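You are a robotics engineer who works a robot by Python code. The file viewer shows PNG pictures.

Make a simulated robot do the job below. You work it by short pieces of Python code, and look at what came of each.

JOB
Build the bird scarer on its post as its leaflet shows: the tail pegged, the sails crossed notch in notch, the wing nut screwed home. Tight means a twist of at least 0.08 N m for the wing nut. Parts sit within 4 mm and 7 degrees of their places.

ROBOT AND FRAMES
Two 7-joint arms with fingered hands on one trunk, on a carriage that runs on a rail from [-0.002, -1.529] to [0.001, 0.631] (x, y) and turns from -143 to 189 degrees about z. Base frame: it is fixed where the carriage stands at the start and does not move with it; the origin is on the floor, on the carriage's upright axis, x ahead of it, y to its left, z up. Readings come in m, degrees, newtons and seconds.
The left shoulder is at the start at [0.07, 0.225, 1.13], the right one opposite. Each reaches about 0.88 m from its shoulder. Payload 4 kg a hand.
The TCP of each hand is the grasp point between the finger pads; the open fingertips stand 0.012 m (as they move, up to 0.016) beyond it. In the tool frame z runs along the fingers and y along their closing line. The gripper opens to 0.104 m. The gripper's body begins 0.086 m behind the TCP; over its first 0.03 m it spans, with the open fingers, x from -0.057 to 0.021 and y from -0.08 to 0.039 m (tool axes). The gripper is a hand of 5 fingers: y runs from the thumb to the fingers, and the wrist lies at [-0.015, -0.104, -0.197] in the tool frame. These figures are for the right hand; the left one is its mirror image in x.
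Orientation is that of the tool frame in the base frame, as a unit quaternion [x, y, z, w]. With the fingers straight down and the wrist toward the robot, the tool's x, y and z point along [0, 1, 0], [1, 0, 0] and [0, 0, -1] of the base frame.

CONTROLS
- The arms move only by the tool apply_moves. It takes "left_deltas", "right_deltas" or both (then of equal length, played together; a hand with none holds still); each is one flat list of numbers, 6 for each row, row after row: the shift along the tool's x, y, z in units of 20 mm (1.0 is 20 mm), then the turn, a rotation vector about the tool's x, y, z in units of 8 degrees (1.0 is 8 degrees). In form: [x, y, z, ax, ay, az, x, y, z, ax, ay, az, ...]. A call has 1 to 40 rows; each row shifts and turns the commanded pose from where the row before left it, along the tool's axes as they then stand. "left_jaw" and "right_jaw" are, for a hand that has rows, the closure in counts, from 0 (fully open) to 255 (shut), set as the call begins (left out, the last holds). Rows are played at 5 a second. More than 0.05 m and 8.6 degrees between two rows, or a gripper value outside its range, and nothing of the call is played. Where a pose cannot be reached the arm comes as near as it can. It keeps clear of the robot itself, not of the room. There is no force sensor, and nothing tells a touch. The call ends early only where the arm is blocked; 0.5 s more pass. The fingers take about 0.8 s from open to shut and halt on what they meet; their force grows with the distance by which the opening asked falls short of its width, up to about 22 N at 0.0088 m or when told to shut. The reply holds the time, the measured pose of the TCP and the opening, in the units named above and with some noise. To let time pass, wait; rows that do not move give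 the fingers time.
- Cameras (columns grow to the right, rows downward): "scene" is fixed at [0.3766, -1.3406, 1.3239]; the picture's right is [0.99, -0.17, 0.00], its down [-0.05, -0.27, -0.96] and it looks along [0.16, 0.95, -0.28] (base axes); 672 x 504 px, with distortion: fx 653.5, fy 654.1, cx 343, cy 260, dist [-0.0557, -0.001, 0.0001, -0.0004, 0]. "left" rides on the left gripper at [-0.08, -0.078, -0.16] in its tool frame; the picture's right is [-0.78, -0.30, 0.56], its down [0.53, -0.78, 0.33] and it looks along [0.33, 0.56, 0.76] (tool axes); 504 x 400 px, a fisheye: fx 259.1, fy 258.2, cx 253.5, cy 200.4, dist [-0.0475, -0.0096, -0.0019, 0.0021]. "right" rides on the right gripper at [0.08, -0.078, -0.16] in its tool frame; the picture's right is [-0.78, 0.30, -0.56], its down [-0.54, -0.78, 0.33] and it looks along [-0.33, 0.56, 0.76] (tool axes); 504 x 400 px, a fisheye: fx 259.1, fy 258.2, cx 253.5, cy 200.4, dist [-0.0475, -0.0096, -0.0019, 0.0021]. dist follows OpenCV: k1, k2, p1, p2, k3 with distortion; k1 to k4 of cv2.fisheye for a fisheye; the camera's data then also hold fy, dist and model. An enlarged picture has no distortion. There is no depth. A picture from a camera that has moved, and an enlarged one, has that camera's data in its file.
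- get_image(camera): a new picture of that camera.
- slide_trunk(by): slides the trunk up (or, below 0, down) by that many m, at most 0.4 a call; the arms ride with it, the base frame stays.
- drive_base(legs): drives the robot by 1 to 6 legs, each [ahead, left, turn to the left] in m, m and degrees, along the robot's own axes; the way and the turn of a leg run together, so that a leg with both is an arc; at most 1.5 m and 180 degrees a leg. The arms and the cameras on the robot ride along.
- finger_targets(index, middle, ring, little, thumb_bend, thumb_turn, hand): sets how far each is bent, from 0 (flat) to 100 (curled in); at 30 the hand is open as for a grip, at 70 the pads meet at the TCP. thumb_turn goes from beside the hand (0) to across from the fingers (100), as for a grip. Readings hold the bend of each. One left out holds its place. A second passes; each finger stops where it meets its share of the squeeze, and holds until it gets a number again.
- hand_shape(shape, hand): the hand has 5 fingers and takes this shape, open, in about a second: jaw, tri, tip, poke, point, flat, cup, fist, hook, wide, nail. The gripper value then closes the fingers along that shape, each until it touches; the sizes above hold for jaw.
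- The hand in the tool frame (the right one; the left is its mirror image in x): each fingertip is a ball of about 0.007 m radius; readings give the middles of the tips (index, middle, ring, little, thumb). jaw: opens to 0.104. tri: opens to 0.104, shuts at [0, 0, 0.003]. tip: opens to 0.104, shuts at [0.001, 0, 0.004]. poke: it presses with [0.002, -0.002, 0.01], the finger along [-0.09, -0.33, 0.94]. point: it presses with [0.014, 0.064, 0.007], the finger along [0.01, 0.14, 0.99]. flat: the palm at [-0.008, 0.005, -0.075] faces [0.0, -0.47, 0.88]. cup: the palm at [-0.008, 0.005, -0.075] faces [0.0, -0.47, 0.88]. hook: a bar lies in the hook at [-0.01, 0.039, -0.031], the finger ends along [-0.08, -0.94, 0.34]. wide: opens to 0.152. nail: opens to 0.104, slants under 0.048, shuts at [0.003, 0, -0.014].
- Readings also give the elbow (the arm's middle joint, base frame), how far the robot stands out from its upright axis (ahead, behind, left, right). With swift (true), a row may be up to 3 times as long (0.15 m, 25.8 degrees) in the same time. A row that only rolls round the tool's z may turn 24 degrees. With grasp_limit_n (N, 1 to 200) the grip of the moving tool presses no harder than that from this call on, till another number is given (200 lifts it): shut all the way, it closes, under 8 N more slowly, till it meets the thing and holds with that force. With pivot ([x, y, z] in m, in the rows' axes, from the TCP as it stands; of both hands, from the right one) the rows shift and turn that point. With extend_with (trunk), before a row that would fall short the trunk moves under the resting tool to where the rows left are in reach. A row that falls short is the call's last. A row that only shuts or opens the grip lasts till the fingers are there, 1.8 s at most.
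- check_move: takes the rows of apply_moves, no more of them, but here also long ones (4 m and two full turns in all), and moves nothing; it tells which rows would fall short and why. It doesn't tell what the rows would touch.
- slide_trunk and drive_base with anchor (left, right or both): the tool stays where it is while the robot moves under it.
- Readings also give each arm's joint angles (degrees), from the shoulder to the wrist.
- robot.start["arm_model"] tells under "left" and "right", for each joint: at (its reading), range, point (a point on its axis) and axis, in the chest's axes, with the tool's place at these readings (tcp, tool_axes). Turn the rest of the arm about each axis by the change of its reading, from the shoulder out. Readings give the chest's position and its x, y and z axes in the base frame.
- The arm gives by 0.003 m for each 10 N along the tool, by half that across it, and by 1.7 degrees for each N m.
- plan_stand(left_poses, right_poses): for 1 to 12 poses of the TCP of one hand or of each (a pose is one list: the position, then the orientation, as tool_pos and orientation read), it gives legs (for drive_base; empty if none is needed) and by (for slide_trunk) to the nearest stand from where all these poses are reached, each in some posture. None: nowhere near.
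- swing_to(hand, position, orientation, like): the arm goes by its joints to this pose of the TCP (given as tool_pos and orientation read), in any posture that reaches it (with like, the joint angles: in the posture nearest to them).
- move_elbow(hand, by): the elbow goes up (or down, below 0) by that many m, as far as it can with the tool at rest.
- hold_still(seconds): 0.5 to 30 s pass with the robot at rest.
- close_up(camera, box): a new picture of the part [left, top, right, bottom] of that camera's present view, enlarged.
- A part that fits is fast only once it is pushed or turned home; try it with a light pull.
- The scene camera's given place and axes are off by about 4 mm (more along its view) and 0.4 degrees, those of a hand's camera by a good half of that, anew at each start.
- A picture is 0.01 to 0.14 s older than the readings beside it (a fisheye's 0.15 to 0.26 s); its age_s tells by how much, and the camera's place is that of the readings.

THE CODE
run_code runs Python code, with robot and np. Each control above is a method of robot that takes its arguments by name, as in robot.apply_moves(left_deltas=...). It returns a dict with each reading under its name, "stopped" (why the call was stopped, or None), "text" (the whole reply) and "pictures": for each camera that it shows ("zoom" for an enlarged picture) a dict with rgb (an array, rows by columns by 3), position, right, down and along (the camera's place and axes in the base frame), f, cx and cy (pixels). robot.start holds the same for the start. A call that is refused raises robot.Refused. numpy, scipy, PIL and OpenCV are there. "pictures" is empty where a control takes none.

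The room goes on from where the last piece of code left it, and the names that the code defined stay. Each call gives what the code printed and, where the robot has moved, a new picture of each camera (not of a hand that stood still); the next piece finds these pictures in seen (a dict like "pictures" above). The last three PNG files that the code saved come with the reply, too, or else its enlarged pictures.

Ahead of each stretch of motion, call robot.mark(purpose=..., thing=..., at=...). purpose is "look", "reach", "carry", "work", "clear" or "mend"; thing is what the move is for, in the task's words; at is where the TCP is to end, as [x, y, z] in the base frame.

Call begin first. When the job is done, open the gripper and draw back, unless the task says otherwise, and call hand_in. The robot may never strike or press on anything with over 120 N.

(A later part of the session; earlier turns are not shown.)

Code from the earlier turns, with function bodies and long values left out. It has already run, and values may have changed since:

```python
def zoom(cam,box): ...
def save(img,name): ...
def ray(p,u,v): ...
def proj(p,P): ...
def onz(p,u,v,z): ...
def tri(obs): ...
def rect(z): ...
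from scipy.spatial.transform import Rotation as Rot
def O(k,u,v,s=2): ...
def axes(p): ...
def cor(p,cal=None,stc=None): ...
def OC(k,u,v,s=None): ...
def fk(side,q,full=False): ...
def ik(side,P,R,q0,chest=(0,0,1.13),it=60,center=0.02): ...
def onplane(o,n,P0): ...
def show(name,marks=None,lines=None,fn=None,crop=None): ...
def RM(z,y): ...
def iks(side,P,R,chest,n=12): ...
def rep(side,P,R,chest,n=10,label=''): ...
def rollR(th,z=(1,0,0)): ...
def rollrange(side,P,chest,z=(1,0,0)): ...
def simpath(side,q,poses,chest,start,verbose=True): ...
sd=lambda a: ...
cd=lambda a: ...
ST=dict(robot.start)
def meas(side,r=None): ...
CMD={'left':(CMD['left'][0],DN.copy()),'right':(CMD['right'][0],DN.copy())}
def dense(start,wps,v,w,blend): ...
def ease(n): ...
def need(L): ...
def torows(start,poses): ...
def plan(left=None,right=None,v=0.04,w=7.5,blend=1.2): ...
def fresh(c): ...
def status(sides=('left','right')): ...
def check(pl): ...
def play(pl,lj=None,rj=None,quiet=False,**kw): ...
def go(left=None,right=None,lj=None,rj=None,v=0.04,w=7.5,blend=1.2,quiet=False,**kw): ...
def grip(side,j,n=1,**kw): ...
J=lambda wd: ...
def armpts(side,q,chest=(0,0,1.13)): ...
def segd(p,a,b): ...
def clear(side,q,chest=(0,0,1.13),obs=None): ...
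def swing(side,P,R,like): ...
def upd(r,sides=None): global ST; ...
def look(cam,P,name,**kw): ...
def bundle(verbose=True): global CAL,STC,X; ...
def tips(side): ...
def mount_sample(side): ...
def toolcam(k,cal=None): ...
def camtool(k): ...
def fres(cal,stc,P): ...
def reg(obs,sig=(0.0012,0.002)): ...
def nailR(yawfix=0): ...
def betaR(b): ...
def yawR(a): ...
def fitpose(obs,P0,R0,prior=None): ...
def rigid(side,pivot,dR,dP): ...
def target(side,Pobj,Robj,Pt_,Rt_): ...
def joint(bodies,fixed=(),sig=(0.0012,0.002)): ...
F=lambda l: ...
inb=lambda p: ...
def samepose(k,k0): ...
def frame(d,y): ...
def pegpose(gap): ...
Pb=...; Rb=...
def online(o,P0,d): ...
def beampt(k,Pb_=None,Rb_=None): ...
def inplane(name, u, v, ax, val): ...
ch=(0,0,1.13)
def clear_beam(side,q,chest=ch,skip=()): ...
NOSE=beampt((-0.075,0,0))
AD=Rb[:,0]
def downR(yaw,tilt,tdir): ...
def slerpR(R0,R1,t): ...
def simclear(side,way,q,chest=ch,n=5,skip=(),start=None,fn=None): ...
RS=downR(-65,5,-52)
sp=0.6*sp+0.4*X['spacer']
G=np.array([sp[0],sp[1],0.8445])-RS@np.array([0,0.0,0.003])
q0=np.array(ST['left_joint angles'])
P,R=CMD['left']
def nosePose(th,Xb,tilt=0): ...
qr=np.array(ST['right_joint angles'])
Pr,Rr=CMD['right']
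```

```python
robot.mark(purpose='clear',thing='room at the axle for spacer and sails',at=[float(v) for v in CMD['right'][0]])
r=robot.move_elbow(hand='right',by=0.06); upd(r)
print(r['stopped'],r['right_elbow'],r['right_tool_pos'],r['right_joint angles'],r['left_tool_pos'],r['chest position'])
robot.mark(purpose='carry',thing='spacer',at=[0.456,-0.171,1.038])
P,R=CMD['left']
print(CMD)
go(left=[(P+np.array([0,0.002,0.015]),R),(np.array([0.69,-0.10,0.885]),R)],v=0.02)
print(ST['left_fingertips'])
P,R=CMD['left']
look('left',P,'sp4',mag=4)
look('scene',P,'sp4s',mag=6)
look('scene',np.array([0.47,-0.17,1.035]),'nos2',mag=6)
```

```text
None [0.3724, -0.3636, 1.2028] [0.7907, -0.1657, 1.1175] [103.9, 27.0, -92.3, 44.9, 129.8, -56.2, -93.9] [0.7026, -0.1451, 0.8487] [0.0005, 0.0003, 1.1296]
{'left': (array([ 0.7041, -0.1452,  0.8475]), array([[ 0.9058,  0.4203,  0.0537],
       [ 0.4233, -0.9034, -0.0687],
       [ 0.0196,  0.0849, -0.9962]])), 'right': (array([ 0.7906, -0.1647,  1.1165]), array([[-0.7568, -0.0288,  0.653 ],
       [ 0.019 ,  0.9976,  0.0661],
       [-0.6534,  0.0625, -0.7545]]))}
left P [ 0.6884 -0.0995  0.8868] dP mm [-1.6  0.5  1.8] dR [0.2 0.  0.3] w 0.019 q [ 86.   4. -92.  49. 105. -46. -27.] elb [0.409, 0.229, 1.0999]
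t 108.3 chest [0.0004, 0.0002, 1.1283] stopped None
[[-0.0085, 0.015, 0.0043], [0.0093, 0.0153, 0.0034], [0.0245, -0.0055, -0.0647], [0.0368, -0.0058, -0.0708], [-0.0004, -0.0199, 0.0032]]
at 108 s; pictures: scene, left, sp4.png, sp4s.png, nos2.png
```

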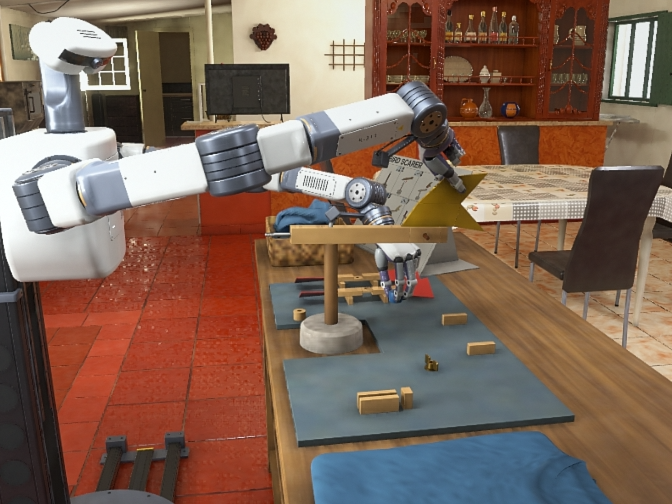

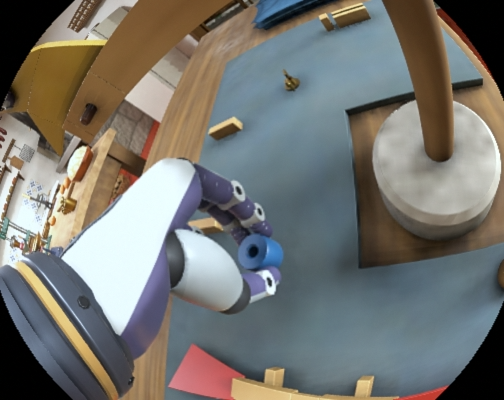

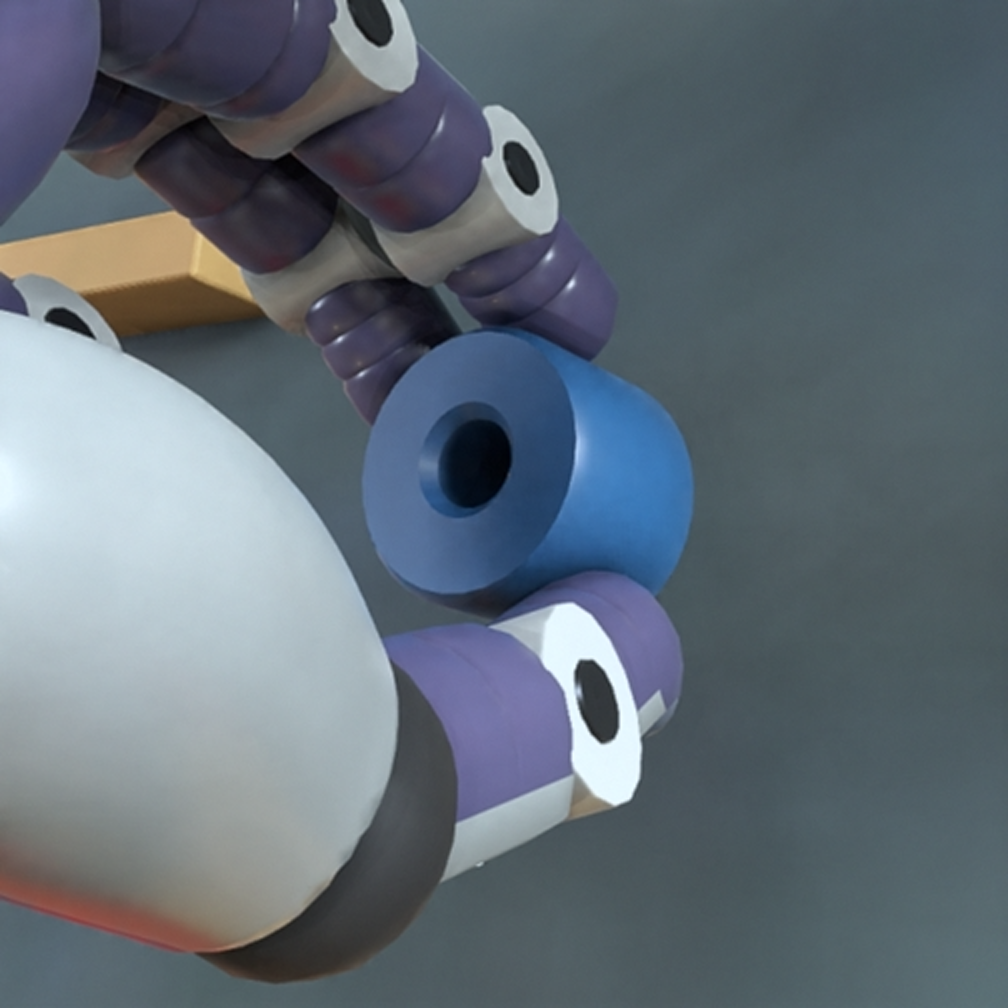

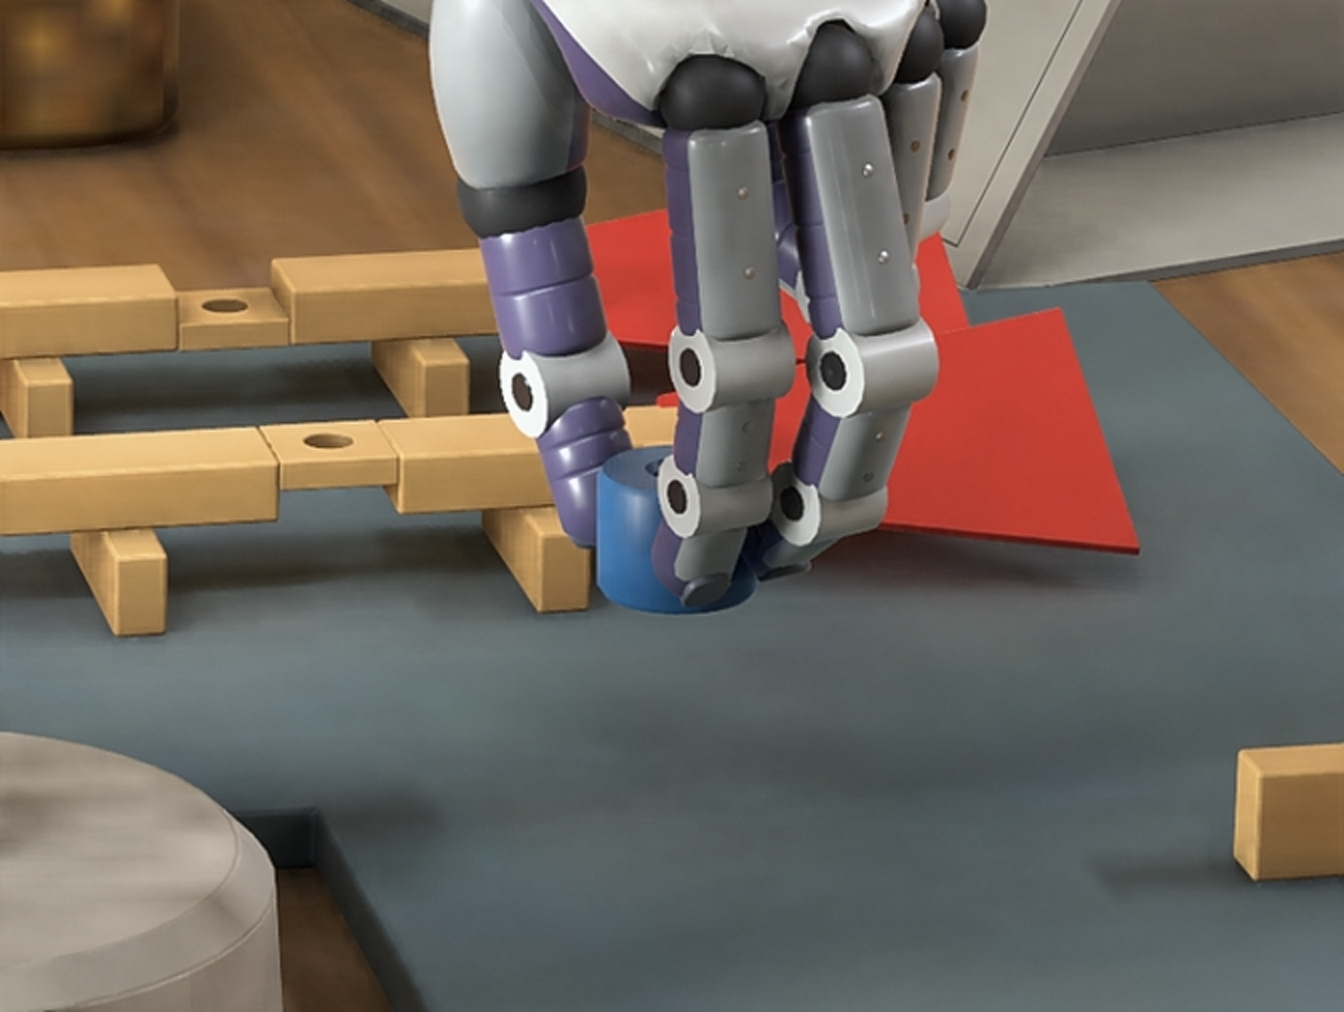

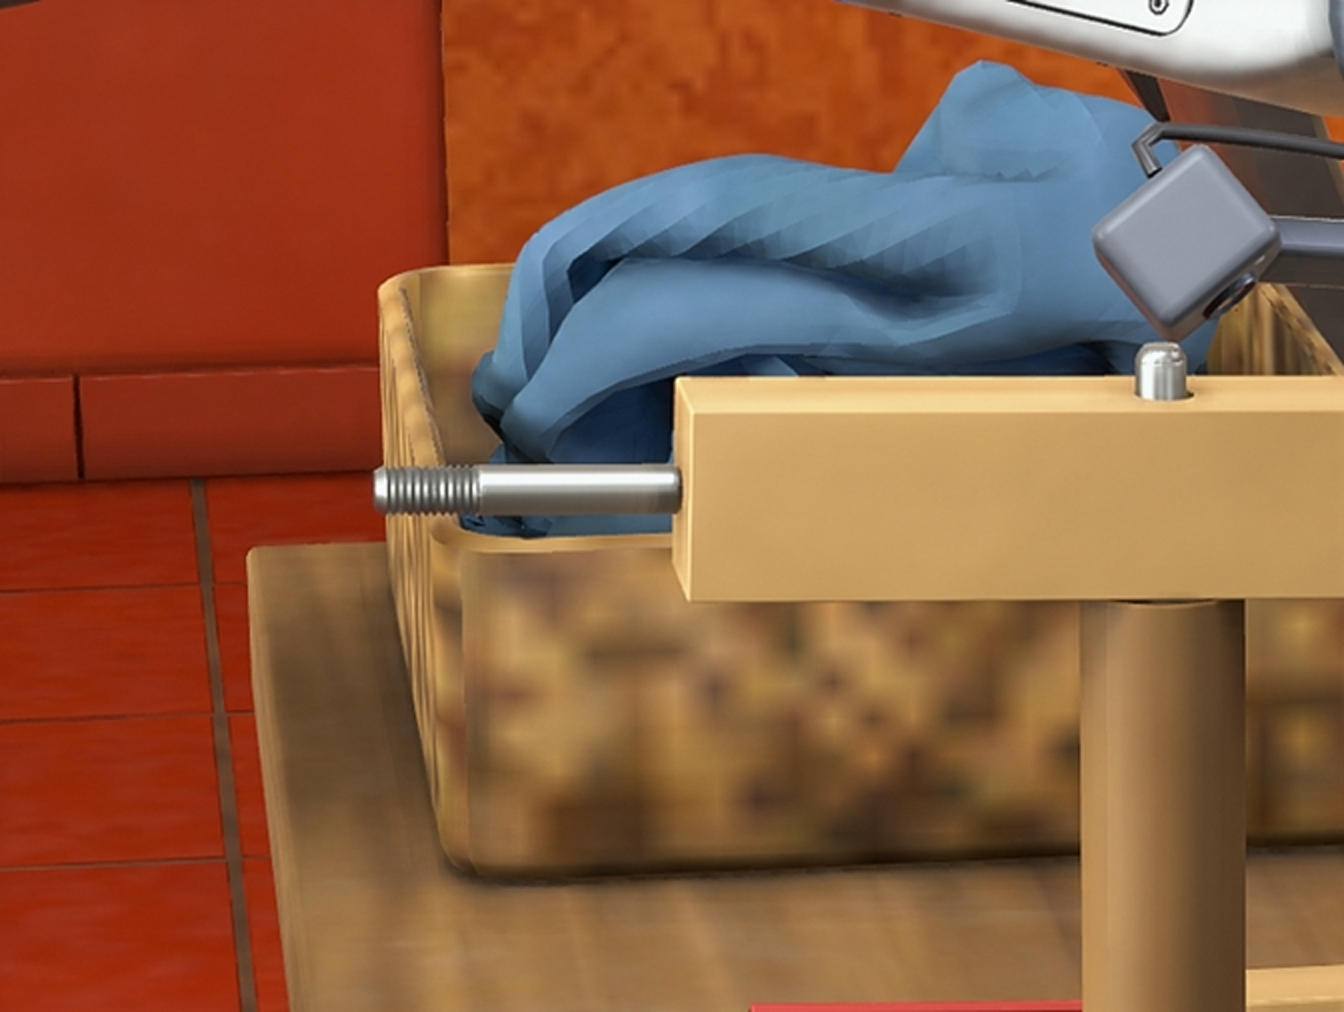

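```python
P,R=CMD['left']
PN,RN=nosePose(20,-0.155,4)
W=[(np.array([0.66,-0.055,0.915]),slerpR(R,RN,0.06)),(np.array([0.52,-0.01,0.975]),slerpR(R,RN,0.48)),(np.array([0.385,-0.08,1.03]),slerpR(R,RN,0.9)),(PN,RN)]
robot.mark(purpose='carry',thing='spacer',at=[0.452,-0.171,1.038])
go(left=W,v=0.035,w=7)
print(ST['left_fingertips'])
TIP=beampt((-0.122,0,0))
look('left',TIP-0.005*AD,'sp5',mag=4)
look('scene',TIP-0.0*AD,'sp5s',mag=6)
```

```text
left P [ 0.3874 -0.1715  1.0402] dP mm [-2.2  0.3 -0.3] dR [-0.2 -0.   0.2] w 0.019 q [ 44.  -5. -97. 110. -81. -88.  50.] elb [0.3035, 0.1733, 0.8854]
t 112.3 chest [-0.0006, -0.0004, 1.1288] stopped None
[[-0.0085, 0.015, 0.0043], [0.0093, 0.0153, 0.0034], [0.0245, -0.0055, -0.0647], [0.0368, -0.0058, -0.0708], [-0.0014, -0.02, 0.0027]]
at 112 s; pictures: scene, left, sp5.png, sp5s.png
```

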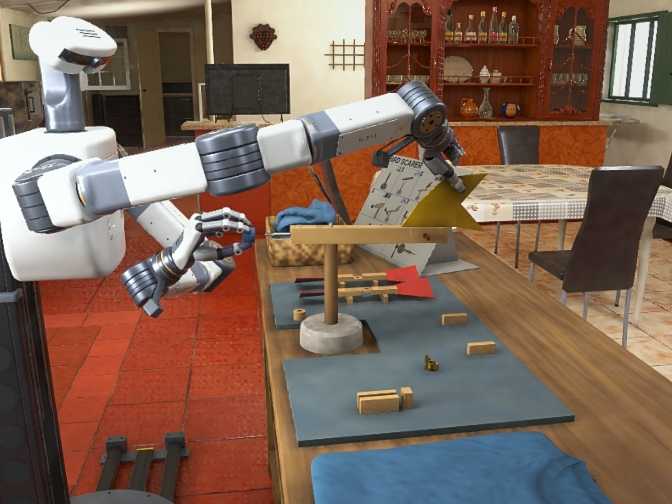

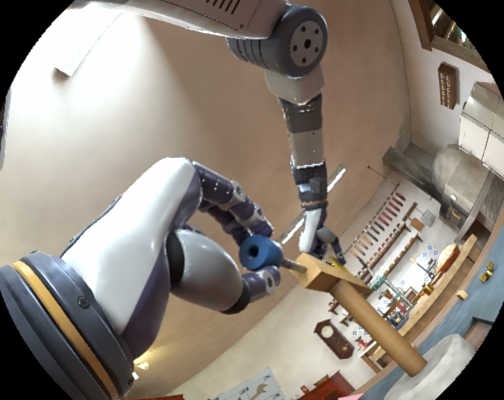

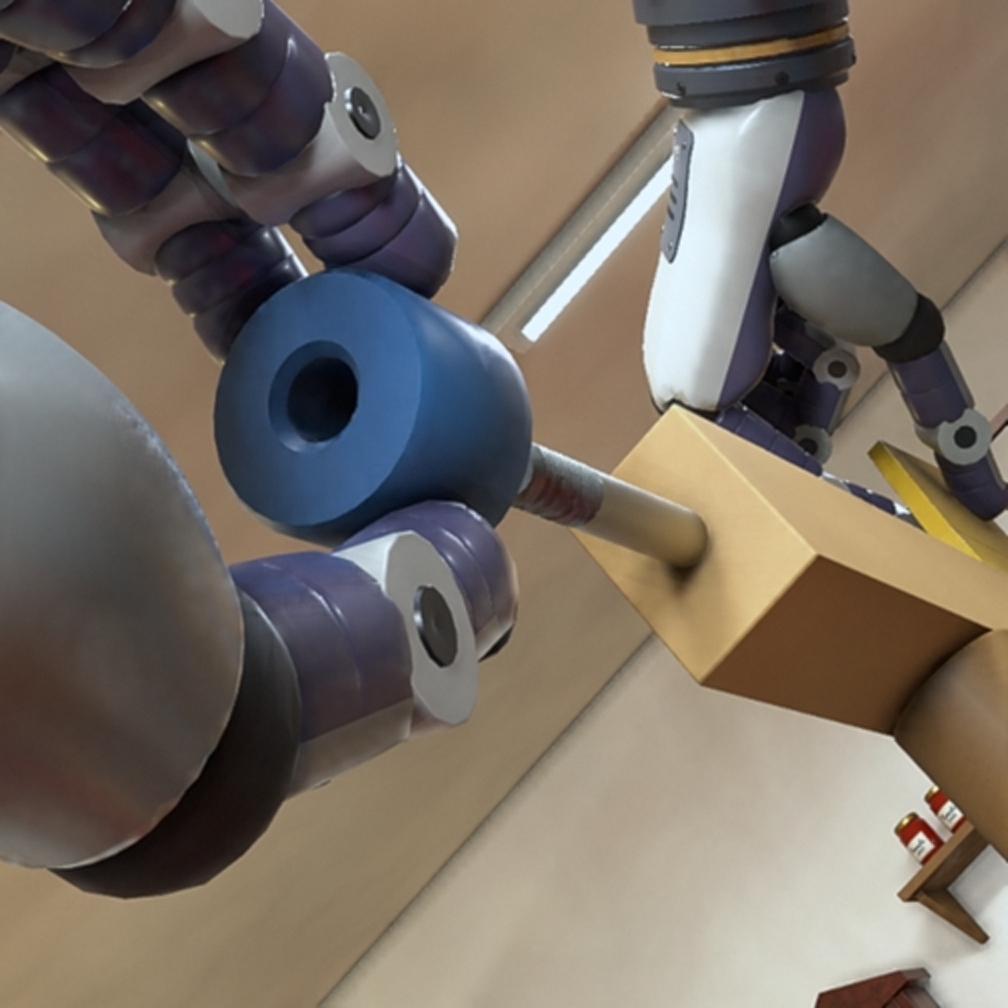

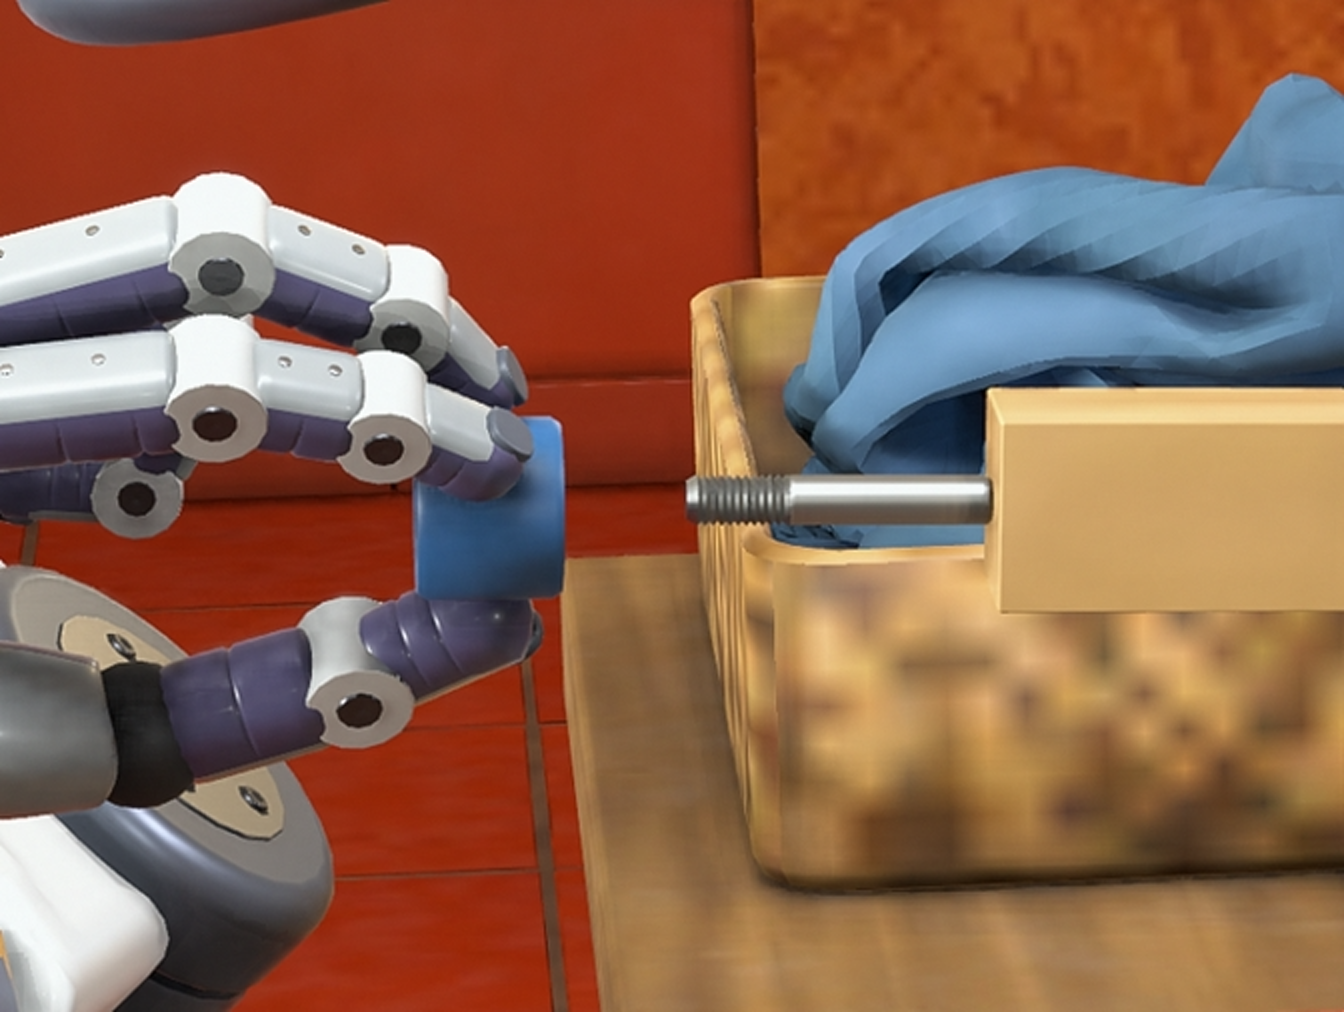

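```python
sr=tri([OC('sp5',313,397),OC('sp5s',416,509)]); print(sr)
root=tri([OC('sp5',679,539),OC('sp5s',991,499)]); print(root)
thr=tri([OC('sp5',585,499),OC('sp5s',791,499)]); print(thr)
def P3(t): return np.array(t[0] if isinstance(t,tuple) else t)
sr,root,thr=P3(sr),P3(root),P3(thr)
for n_,p in (('sr',sr),('root',root),('thr',thr)): print(n_,np.round(Rb.T@(p-Pb)*1000,1))
def circ(C,ax,r,n=24):
    ax=np.array(ax)/np.linalg.norm(ax); u=np.cross(ax,[0.3,0.5,0.8]); u/=np.linalg.norm(u); v=np.cross(ax,u)
    return [C+r*(np.cos(a)*u+np.sin(a)*v) for a in np.linspace(0,2*np.pi,n,endpoint=False)]
Pm,Rm=meas('left'); sa=Rm@np.array([-0.02,-0.085,0.996]); print('axis in beam frame',Rb.T@sa)
mk=circ(sr+0.001*sa,sa,0.014)+circ(sr+0.021*sa,sa,0.014)+circ(root,AD,0.004,12)+circ(thr,AD,0.004,12)+[beampt(k) for k in ('nnb','nnt','nfb','nft')]
show('sp5',mk); show('sp5s',mk)
```

```text
(array([ 0.3827, -0.1709,  1.04  ]), array([0.0007, 0.0007]))
(array([ 0.4703, -0.1701,  1.0379]), array([0.0006, 0.0006]))
(array([ 0.44  , -0.171 ,  1.0386]), array([0.0015, 0.0015]))
sr [-161.8    1.    -0.8]
root [-74.2   0.5   0.3]
thr [-104.5    0.1   -0.1]
axis in beam frame [ 0.9995 -0.0101 -0.021 ]
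at 112 s; pictures: sp5.png, sp5s.png
```

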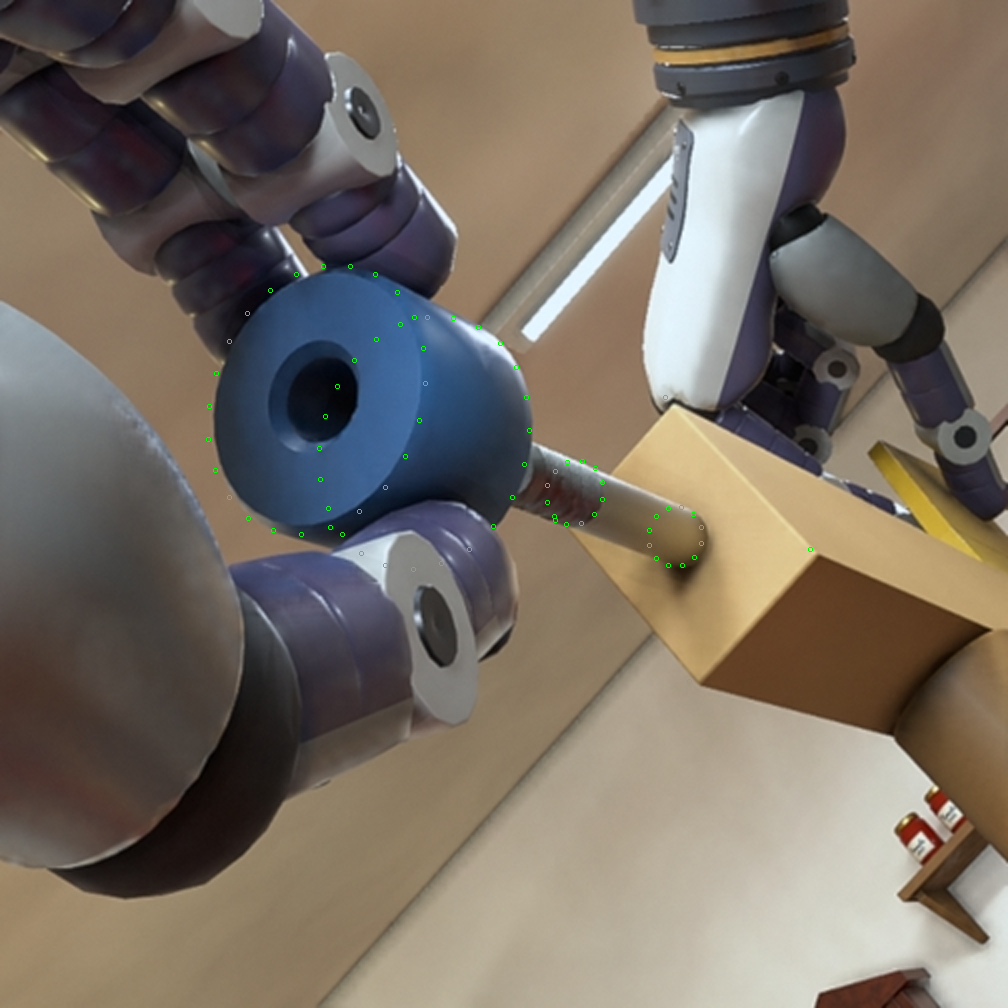

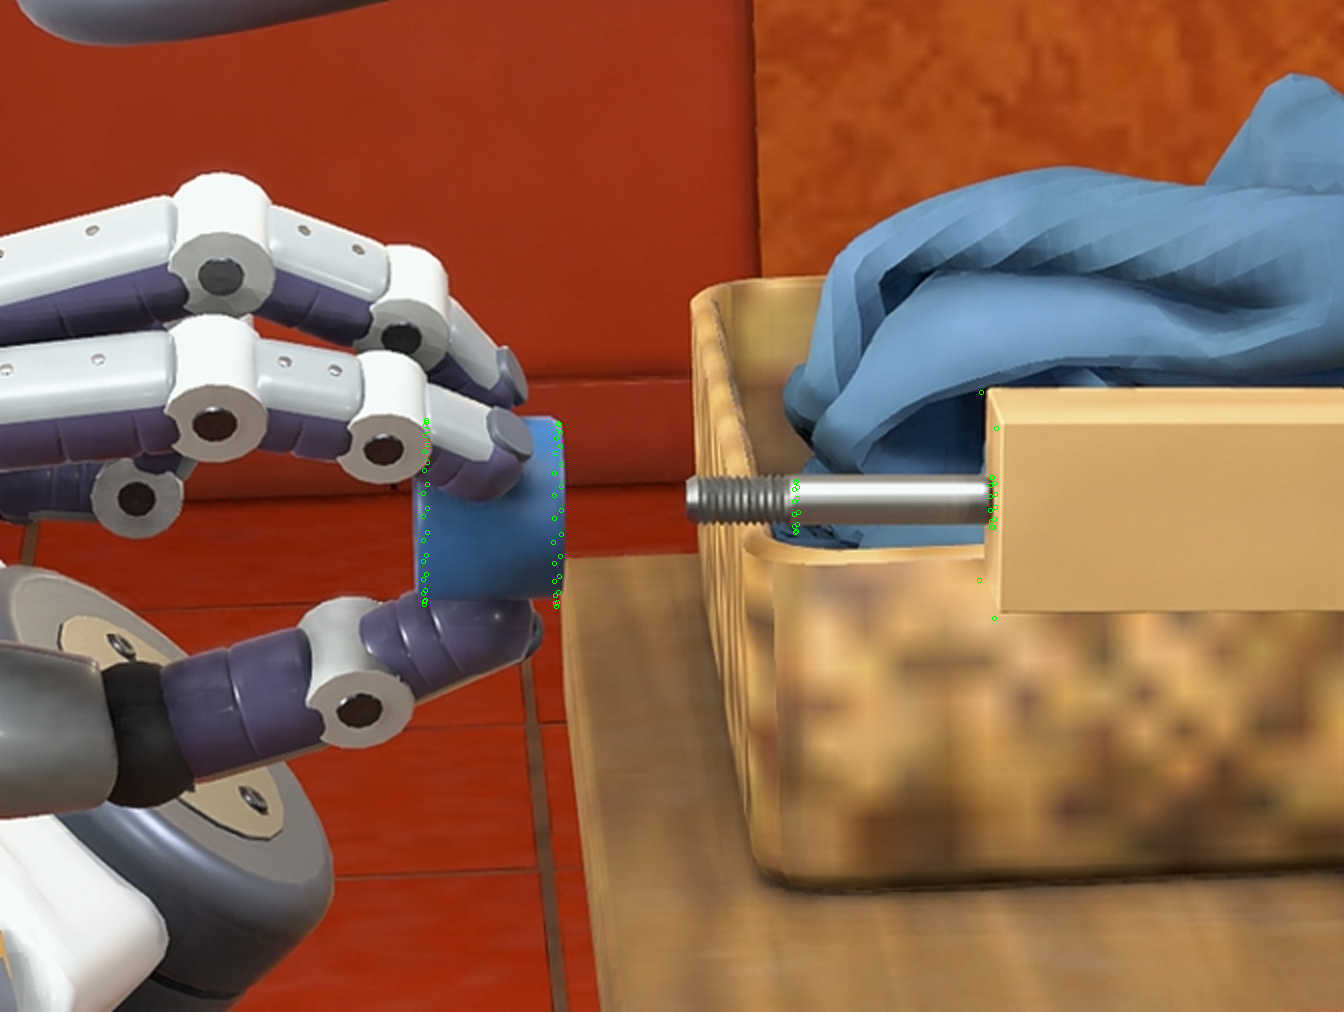

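```python
P,R=CMD['left']
P1=P+Rb@np.array([0.0175,-0.0007,0.0013])
go(left=[(P1,R)],v=0.008)
look('left',TIP-0.0*AD,'sp6',mag=4)
look('scene',TIP-0.0*AD,'sp6s',mag=6)
```

```text
left P [ 0.4064 -0.1723  1.0422] dP mm [-0.7 -0.   1. ] dR [-0.1  0.   0.1] w 0.019 q [ 41.  -4. -93. 109. -82. -83.  52.] elb [0.2942, 0.1826, 0.8761]
t 113.6 chest [0.0012, -0.0004, 1.1311] stopped None
at 114 s; pictures: scene, left, sp6.png, sp6s.png
```

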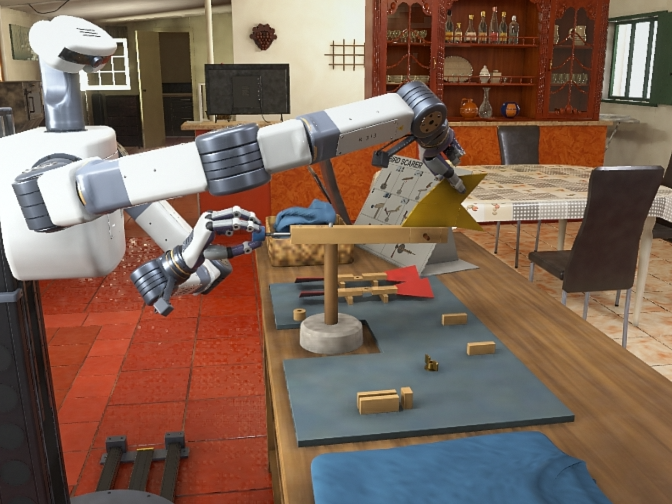

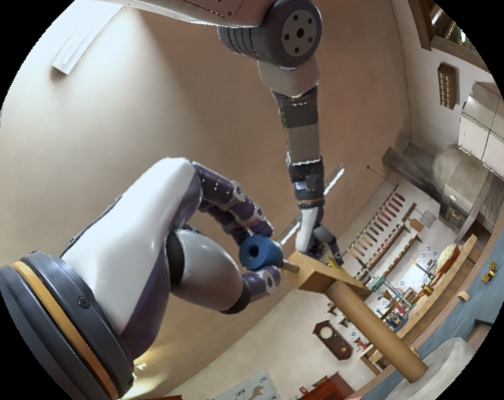

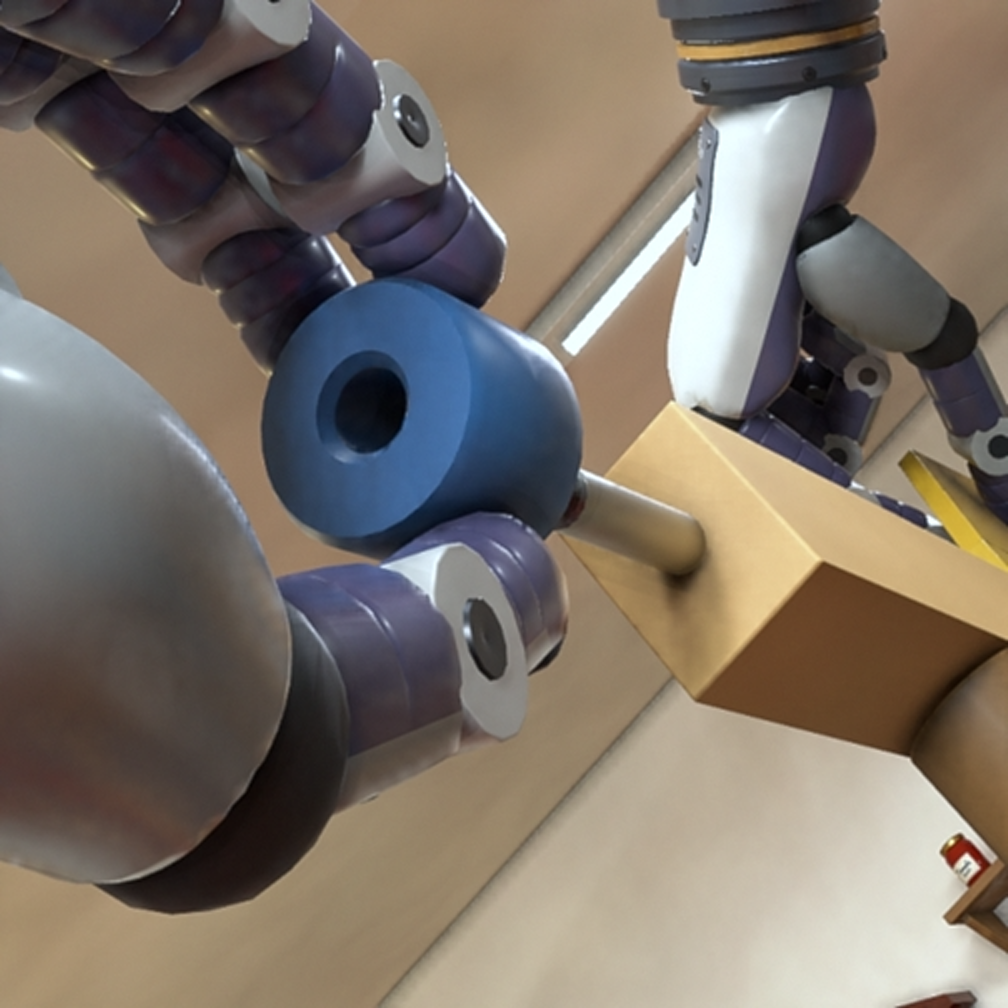

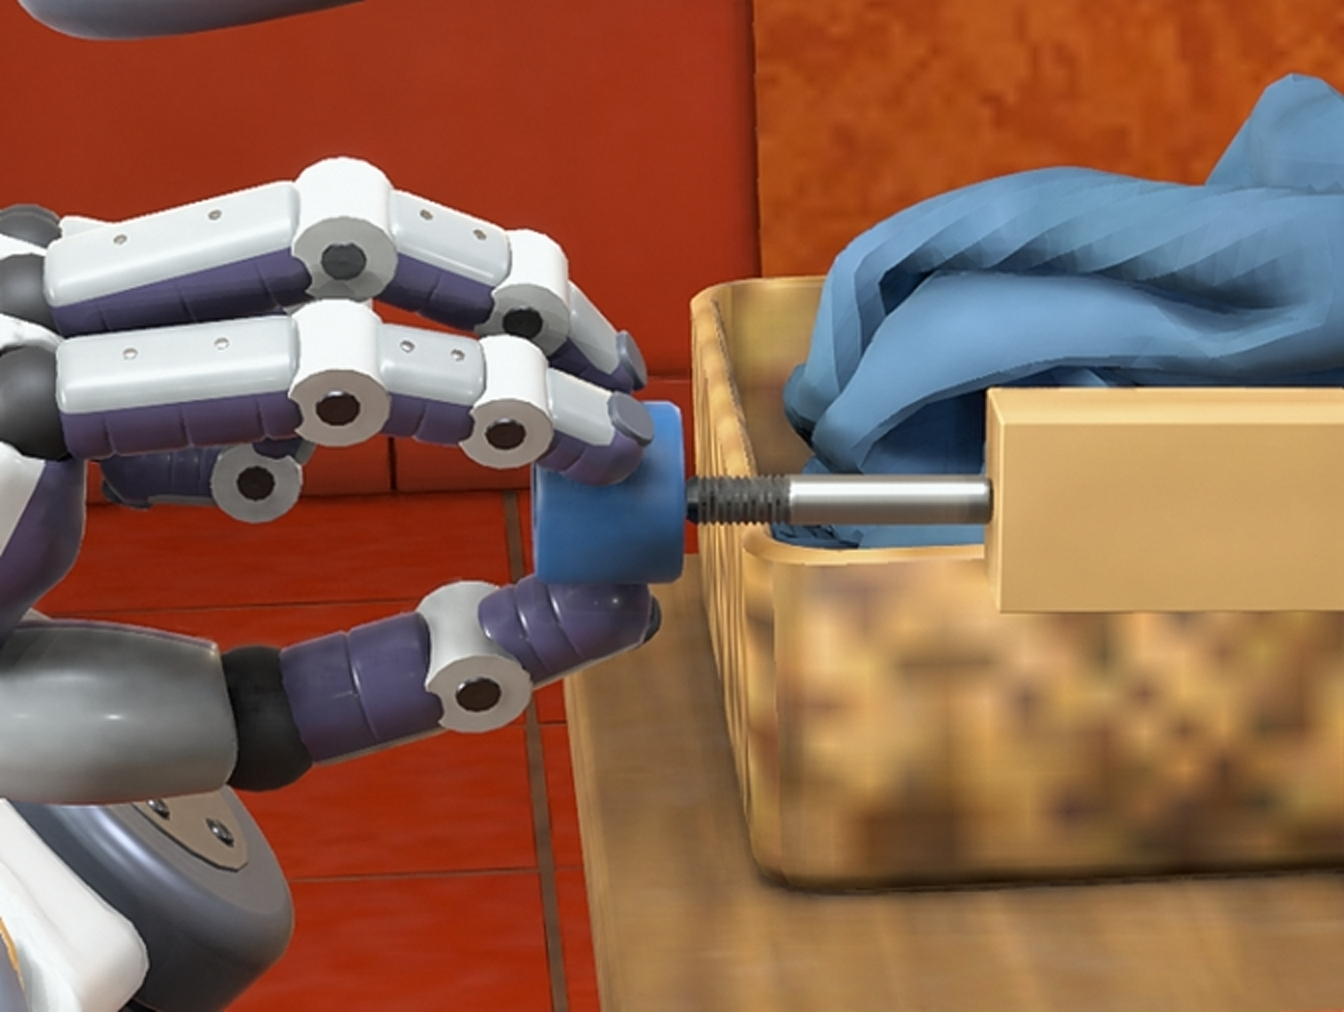

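```python
sr=P3(tri([OC('sp6',362,408),OC('sp6s',536,494)])); root=P3(tri([OC('sp6',679,541),OC('sp6s',991,499)]))
d=Rb.T@(sr-root); print(d*1000)
P,R=CMD['left']
P1=P+Rb@np.array([0.002,-np.clip(d[1],-0.001,0.001),-0.0009])
P2=P1+AD*0.012
go(left=[(P1,R),(P2,R)],v=0.004)
look('left',TIP-0.0*AD,'sp7',mag=4)
look('scene',TIP-0.0*AD,'sp7s',mag=6)
```

```text
[-69.5978   0.138    1.2748]
left P [ 0.4194 -0.1721  1.0405] dP mm [-1.7  0.1  0.7] dR [-0.1 -0.1  0.1] w 0.019 q [ 42.  -3. -92. 107. -82. -82.  54.] elb [0.2977, 0.1849, 0.8804]
t 114.9 chest [0.0013, -0.0003, 1.1311] stopped None
at 115 s; pictures: scene, left, sp7.png, sp7s.png
```

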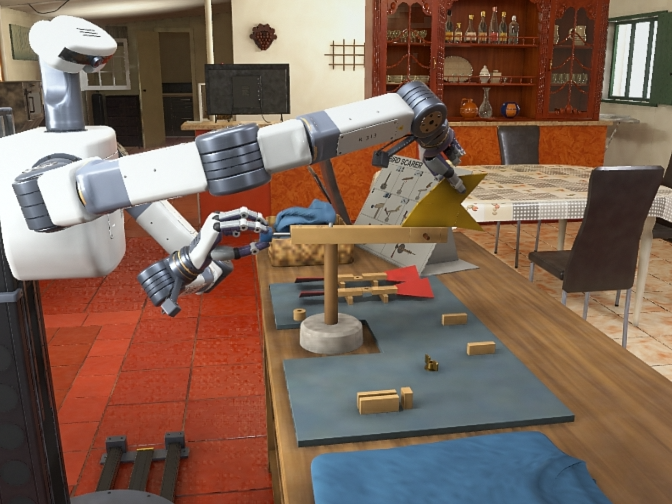

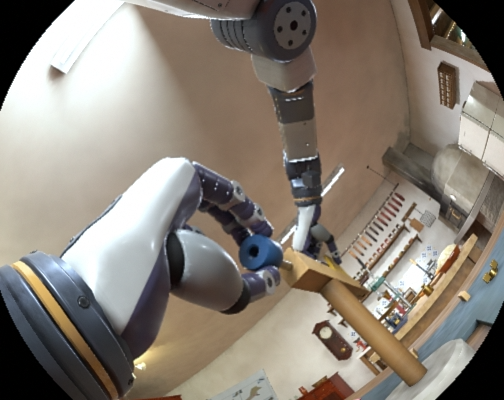

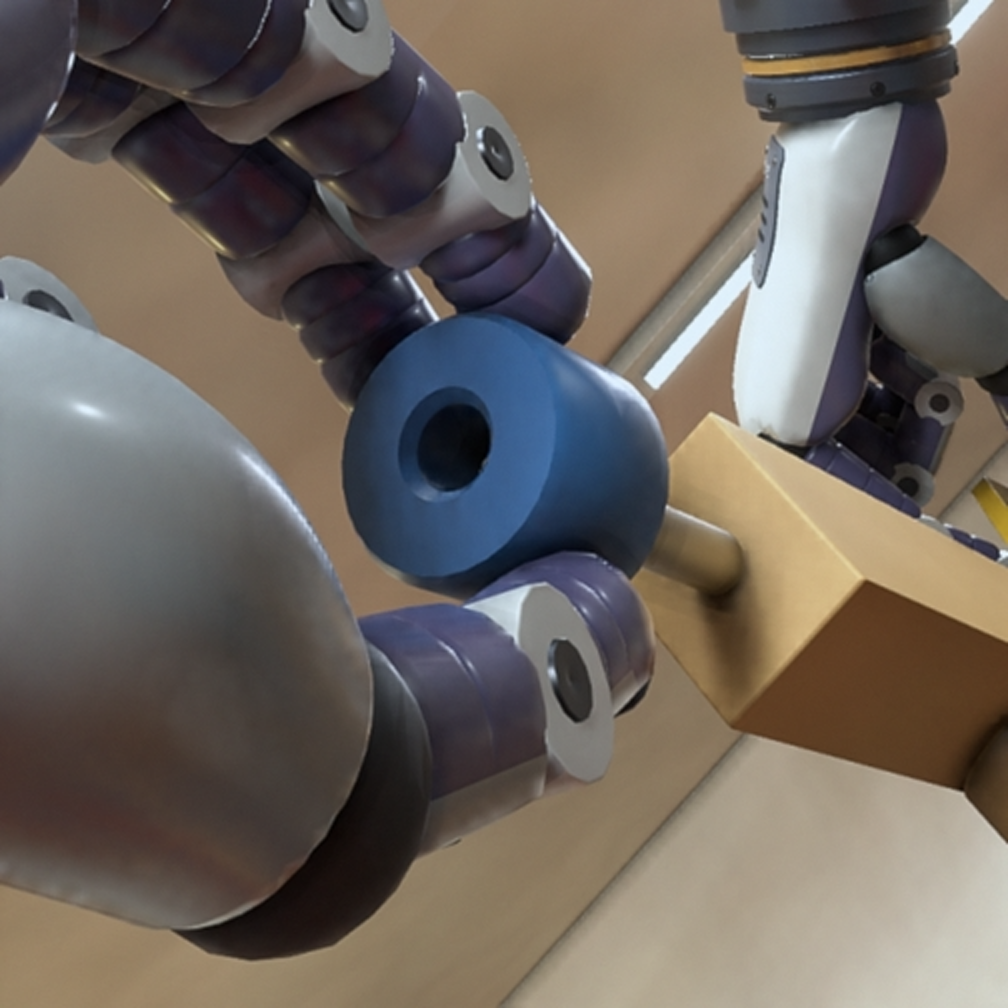

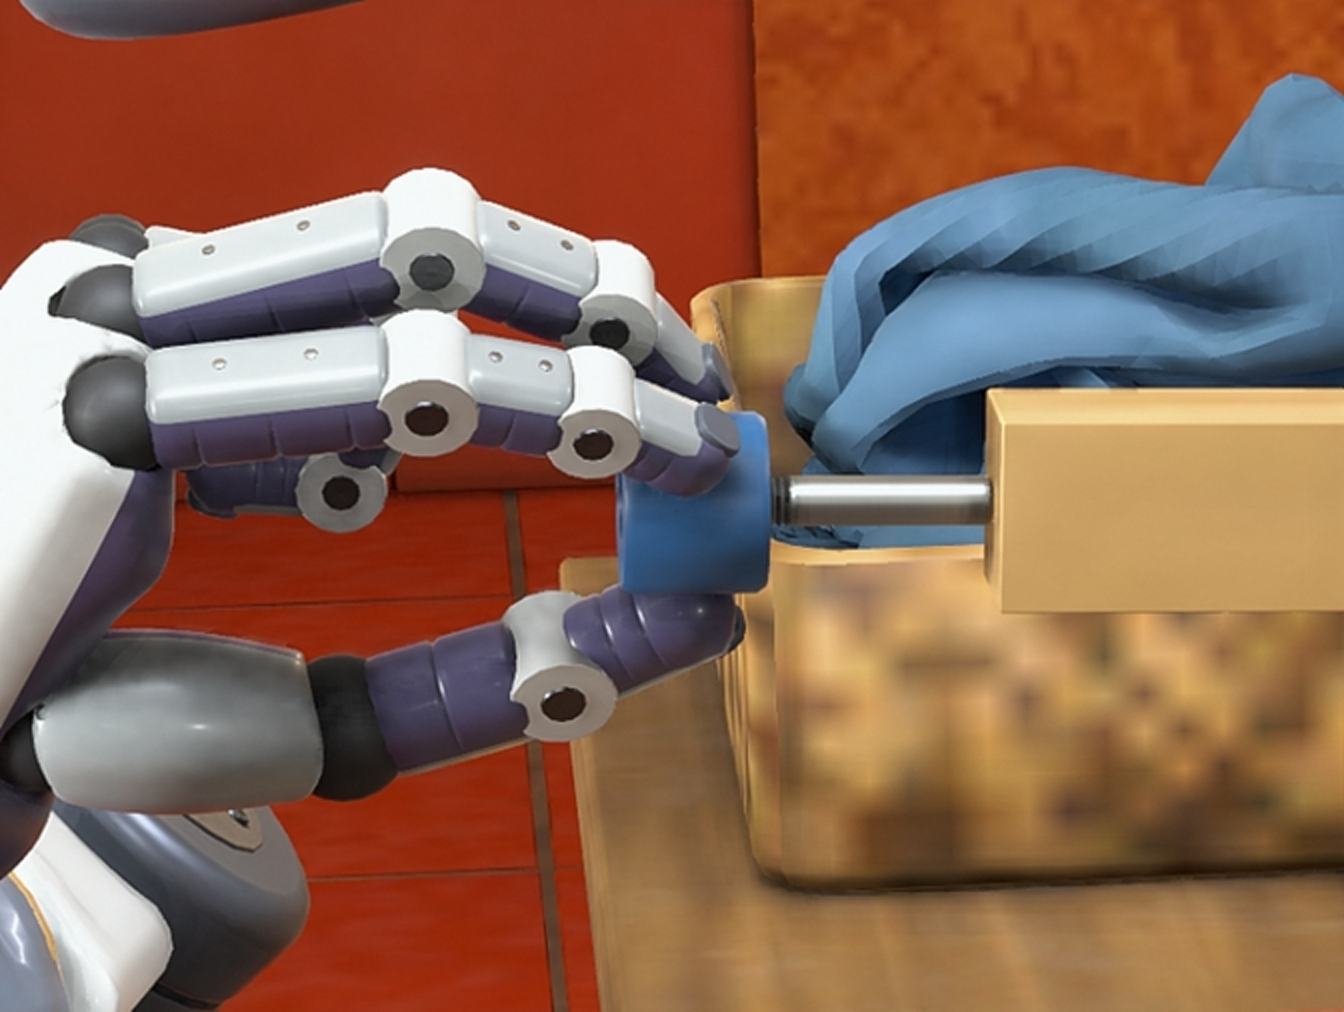

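```python
P,R=CMD['left']
P1=P+Rb@np.array([0.028,0,0.0004]); P2=P1+AD*0.0055
go(left=[(P1,R),(P2,R)],v=0.007)
look('left',NOSE-0.02*AD,'sp8',mag=4)
look('scene',TIP-0.0*AD,'sp8s',mag=6)
```

```text
left P [ 0.4541 -0.1723  1.0393] dP mm [-0.5 -0.6  0.4] dR [-0.1  0.   0.1] w 0.0189 q [ 44.  -2. -89. 104. -80. -79.  58.] elb [0.3036, 0.1905, 0.8829]
t 116.8 chest [0.0013, -0.0004, 1.1311] stopped None
at 117 s; pictures: scene, left, sp8.png, sp8s.png
```

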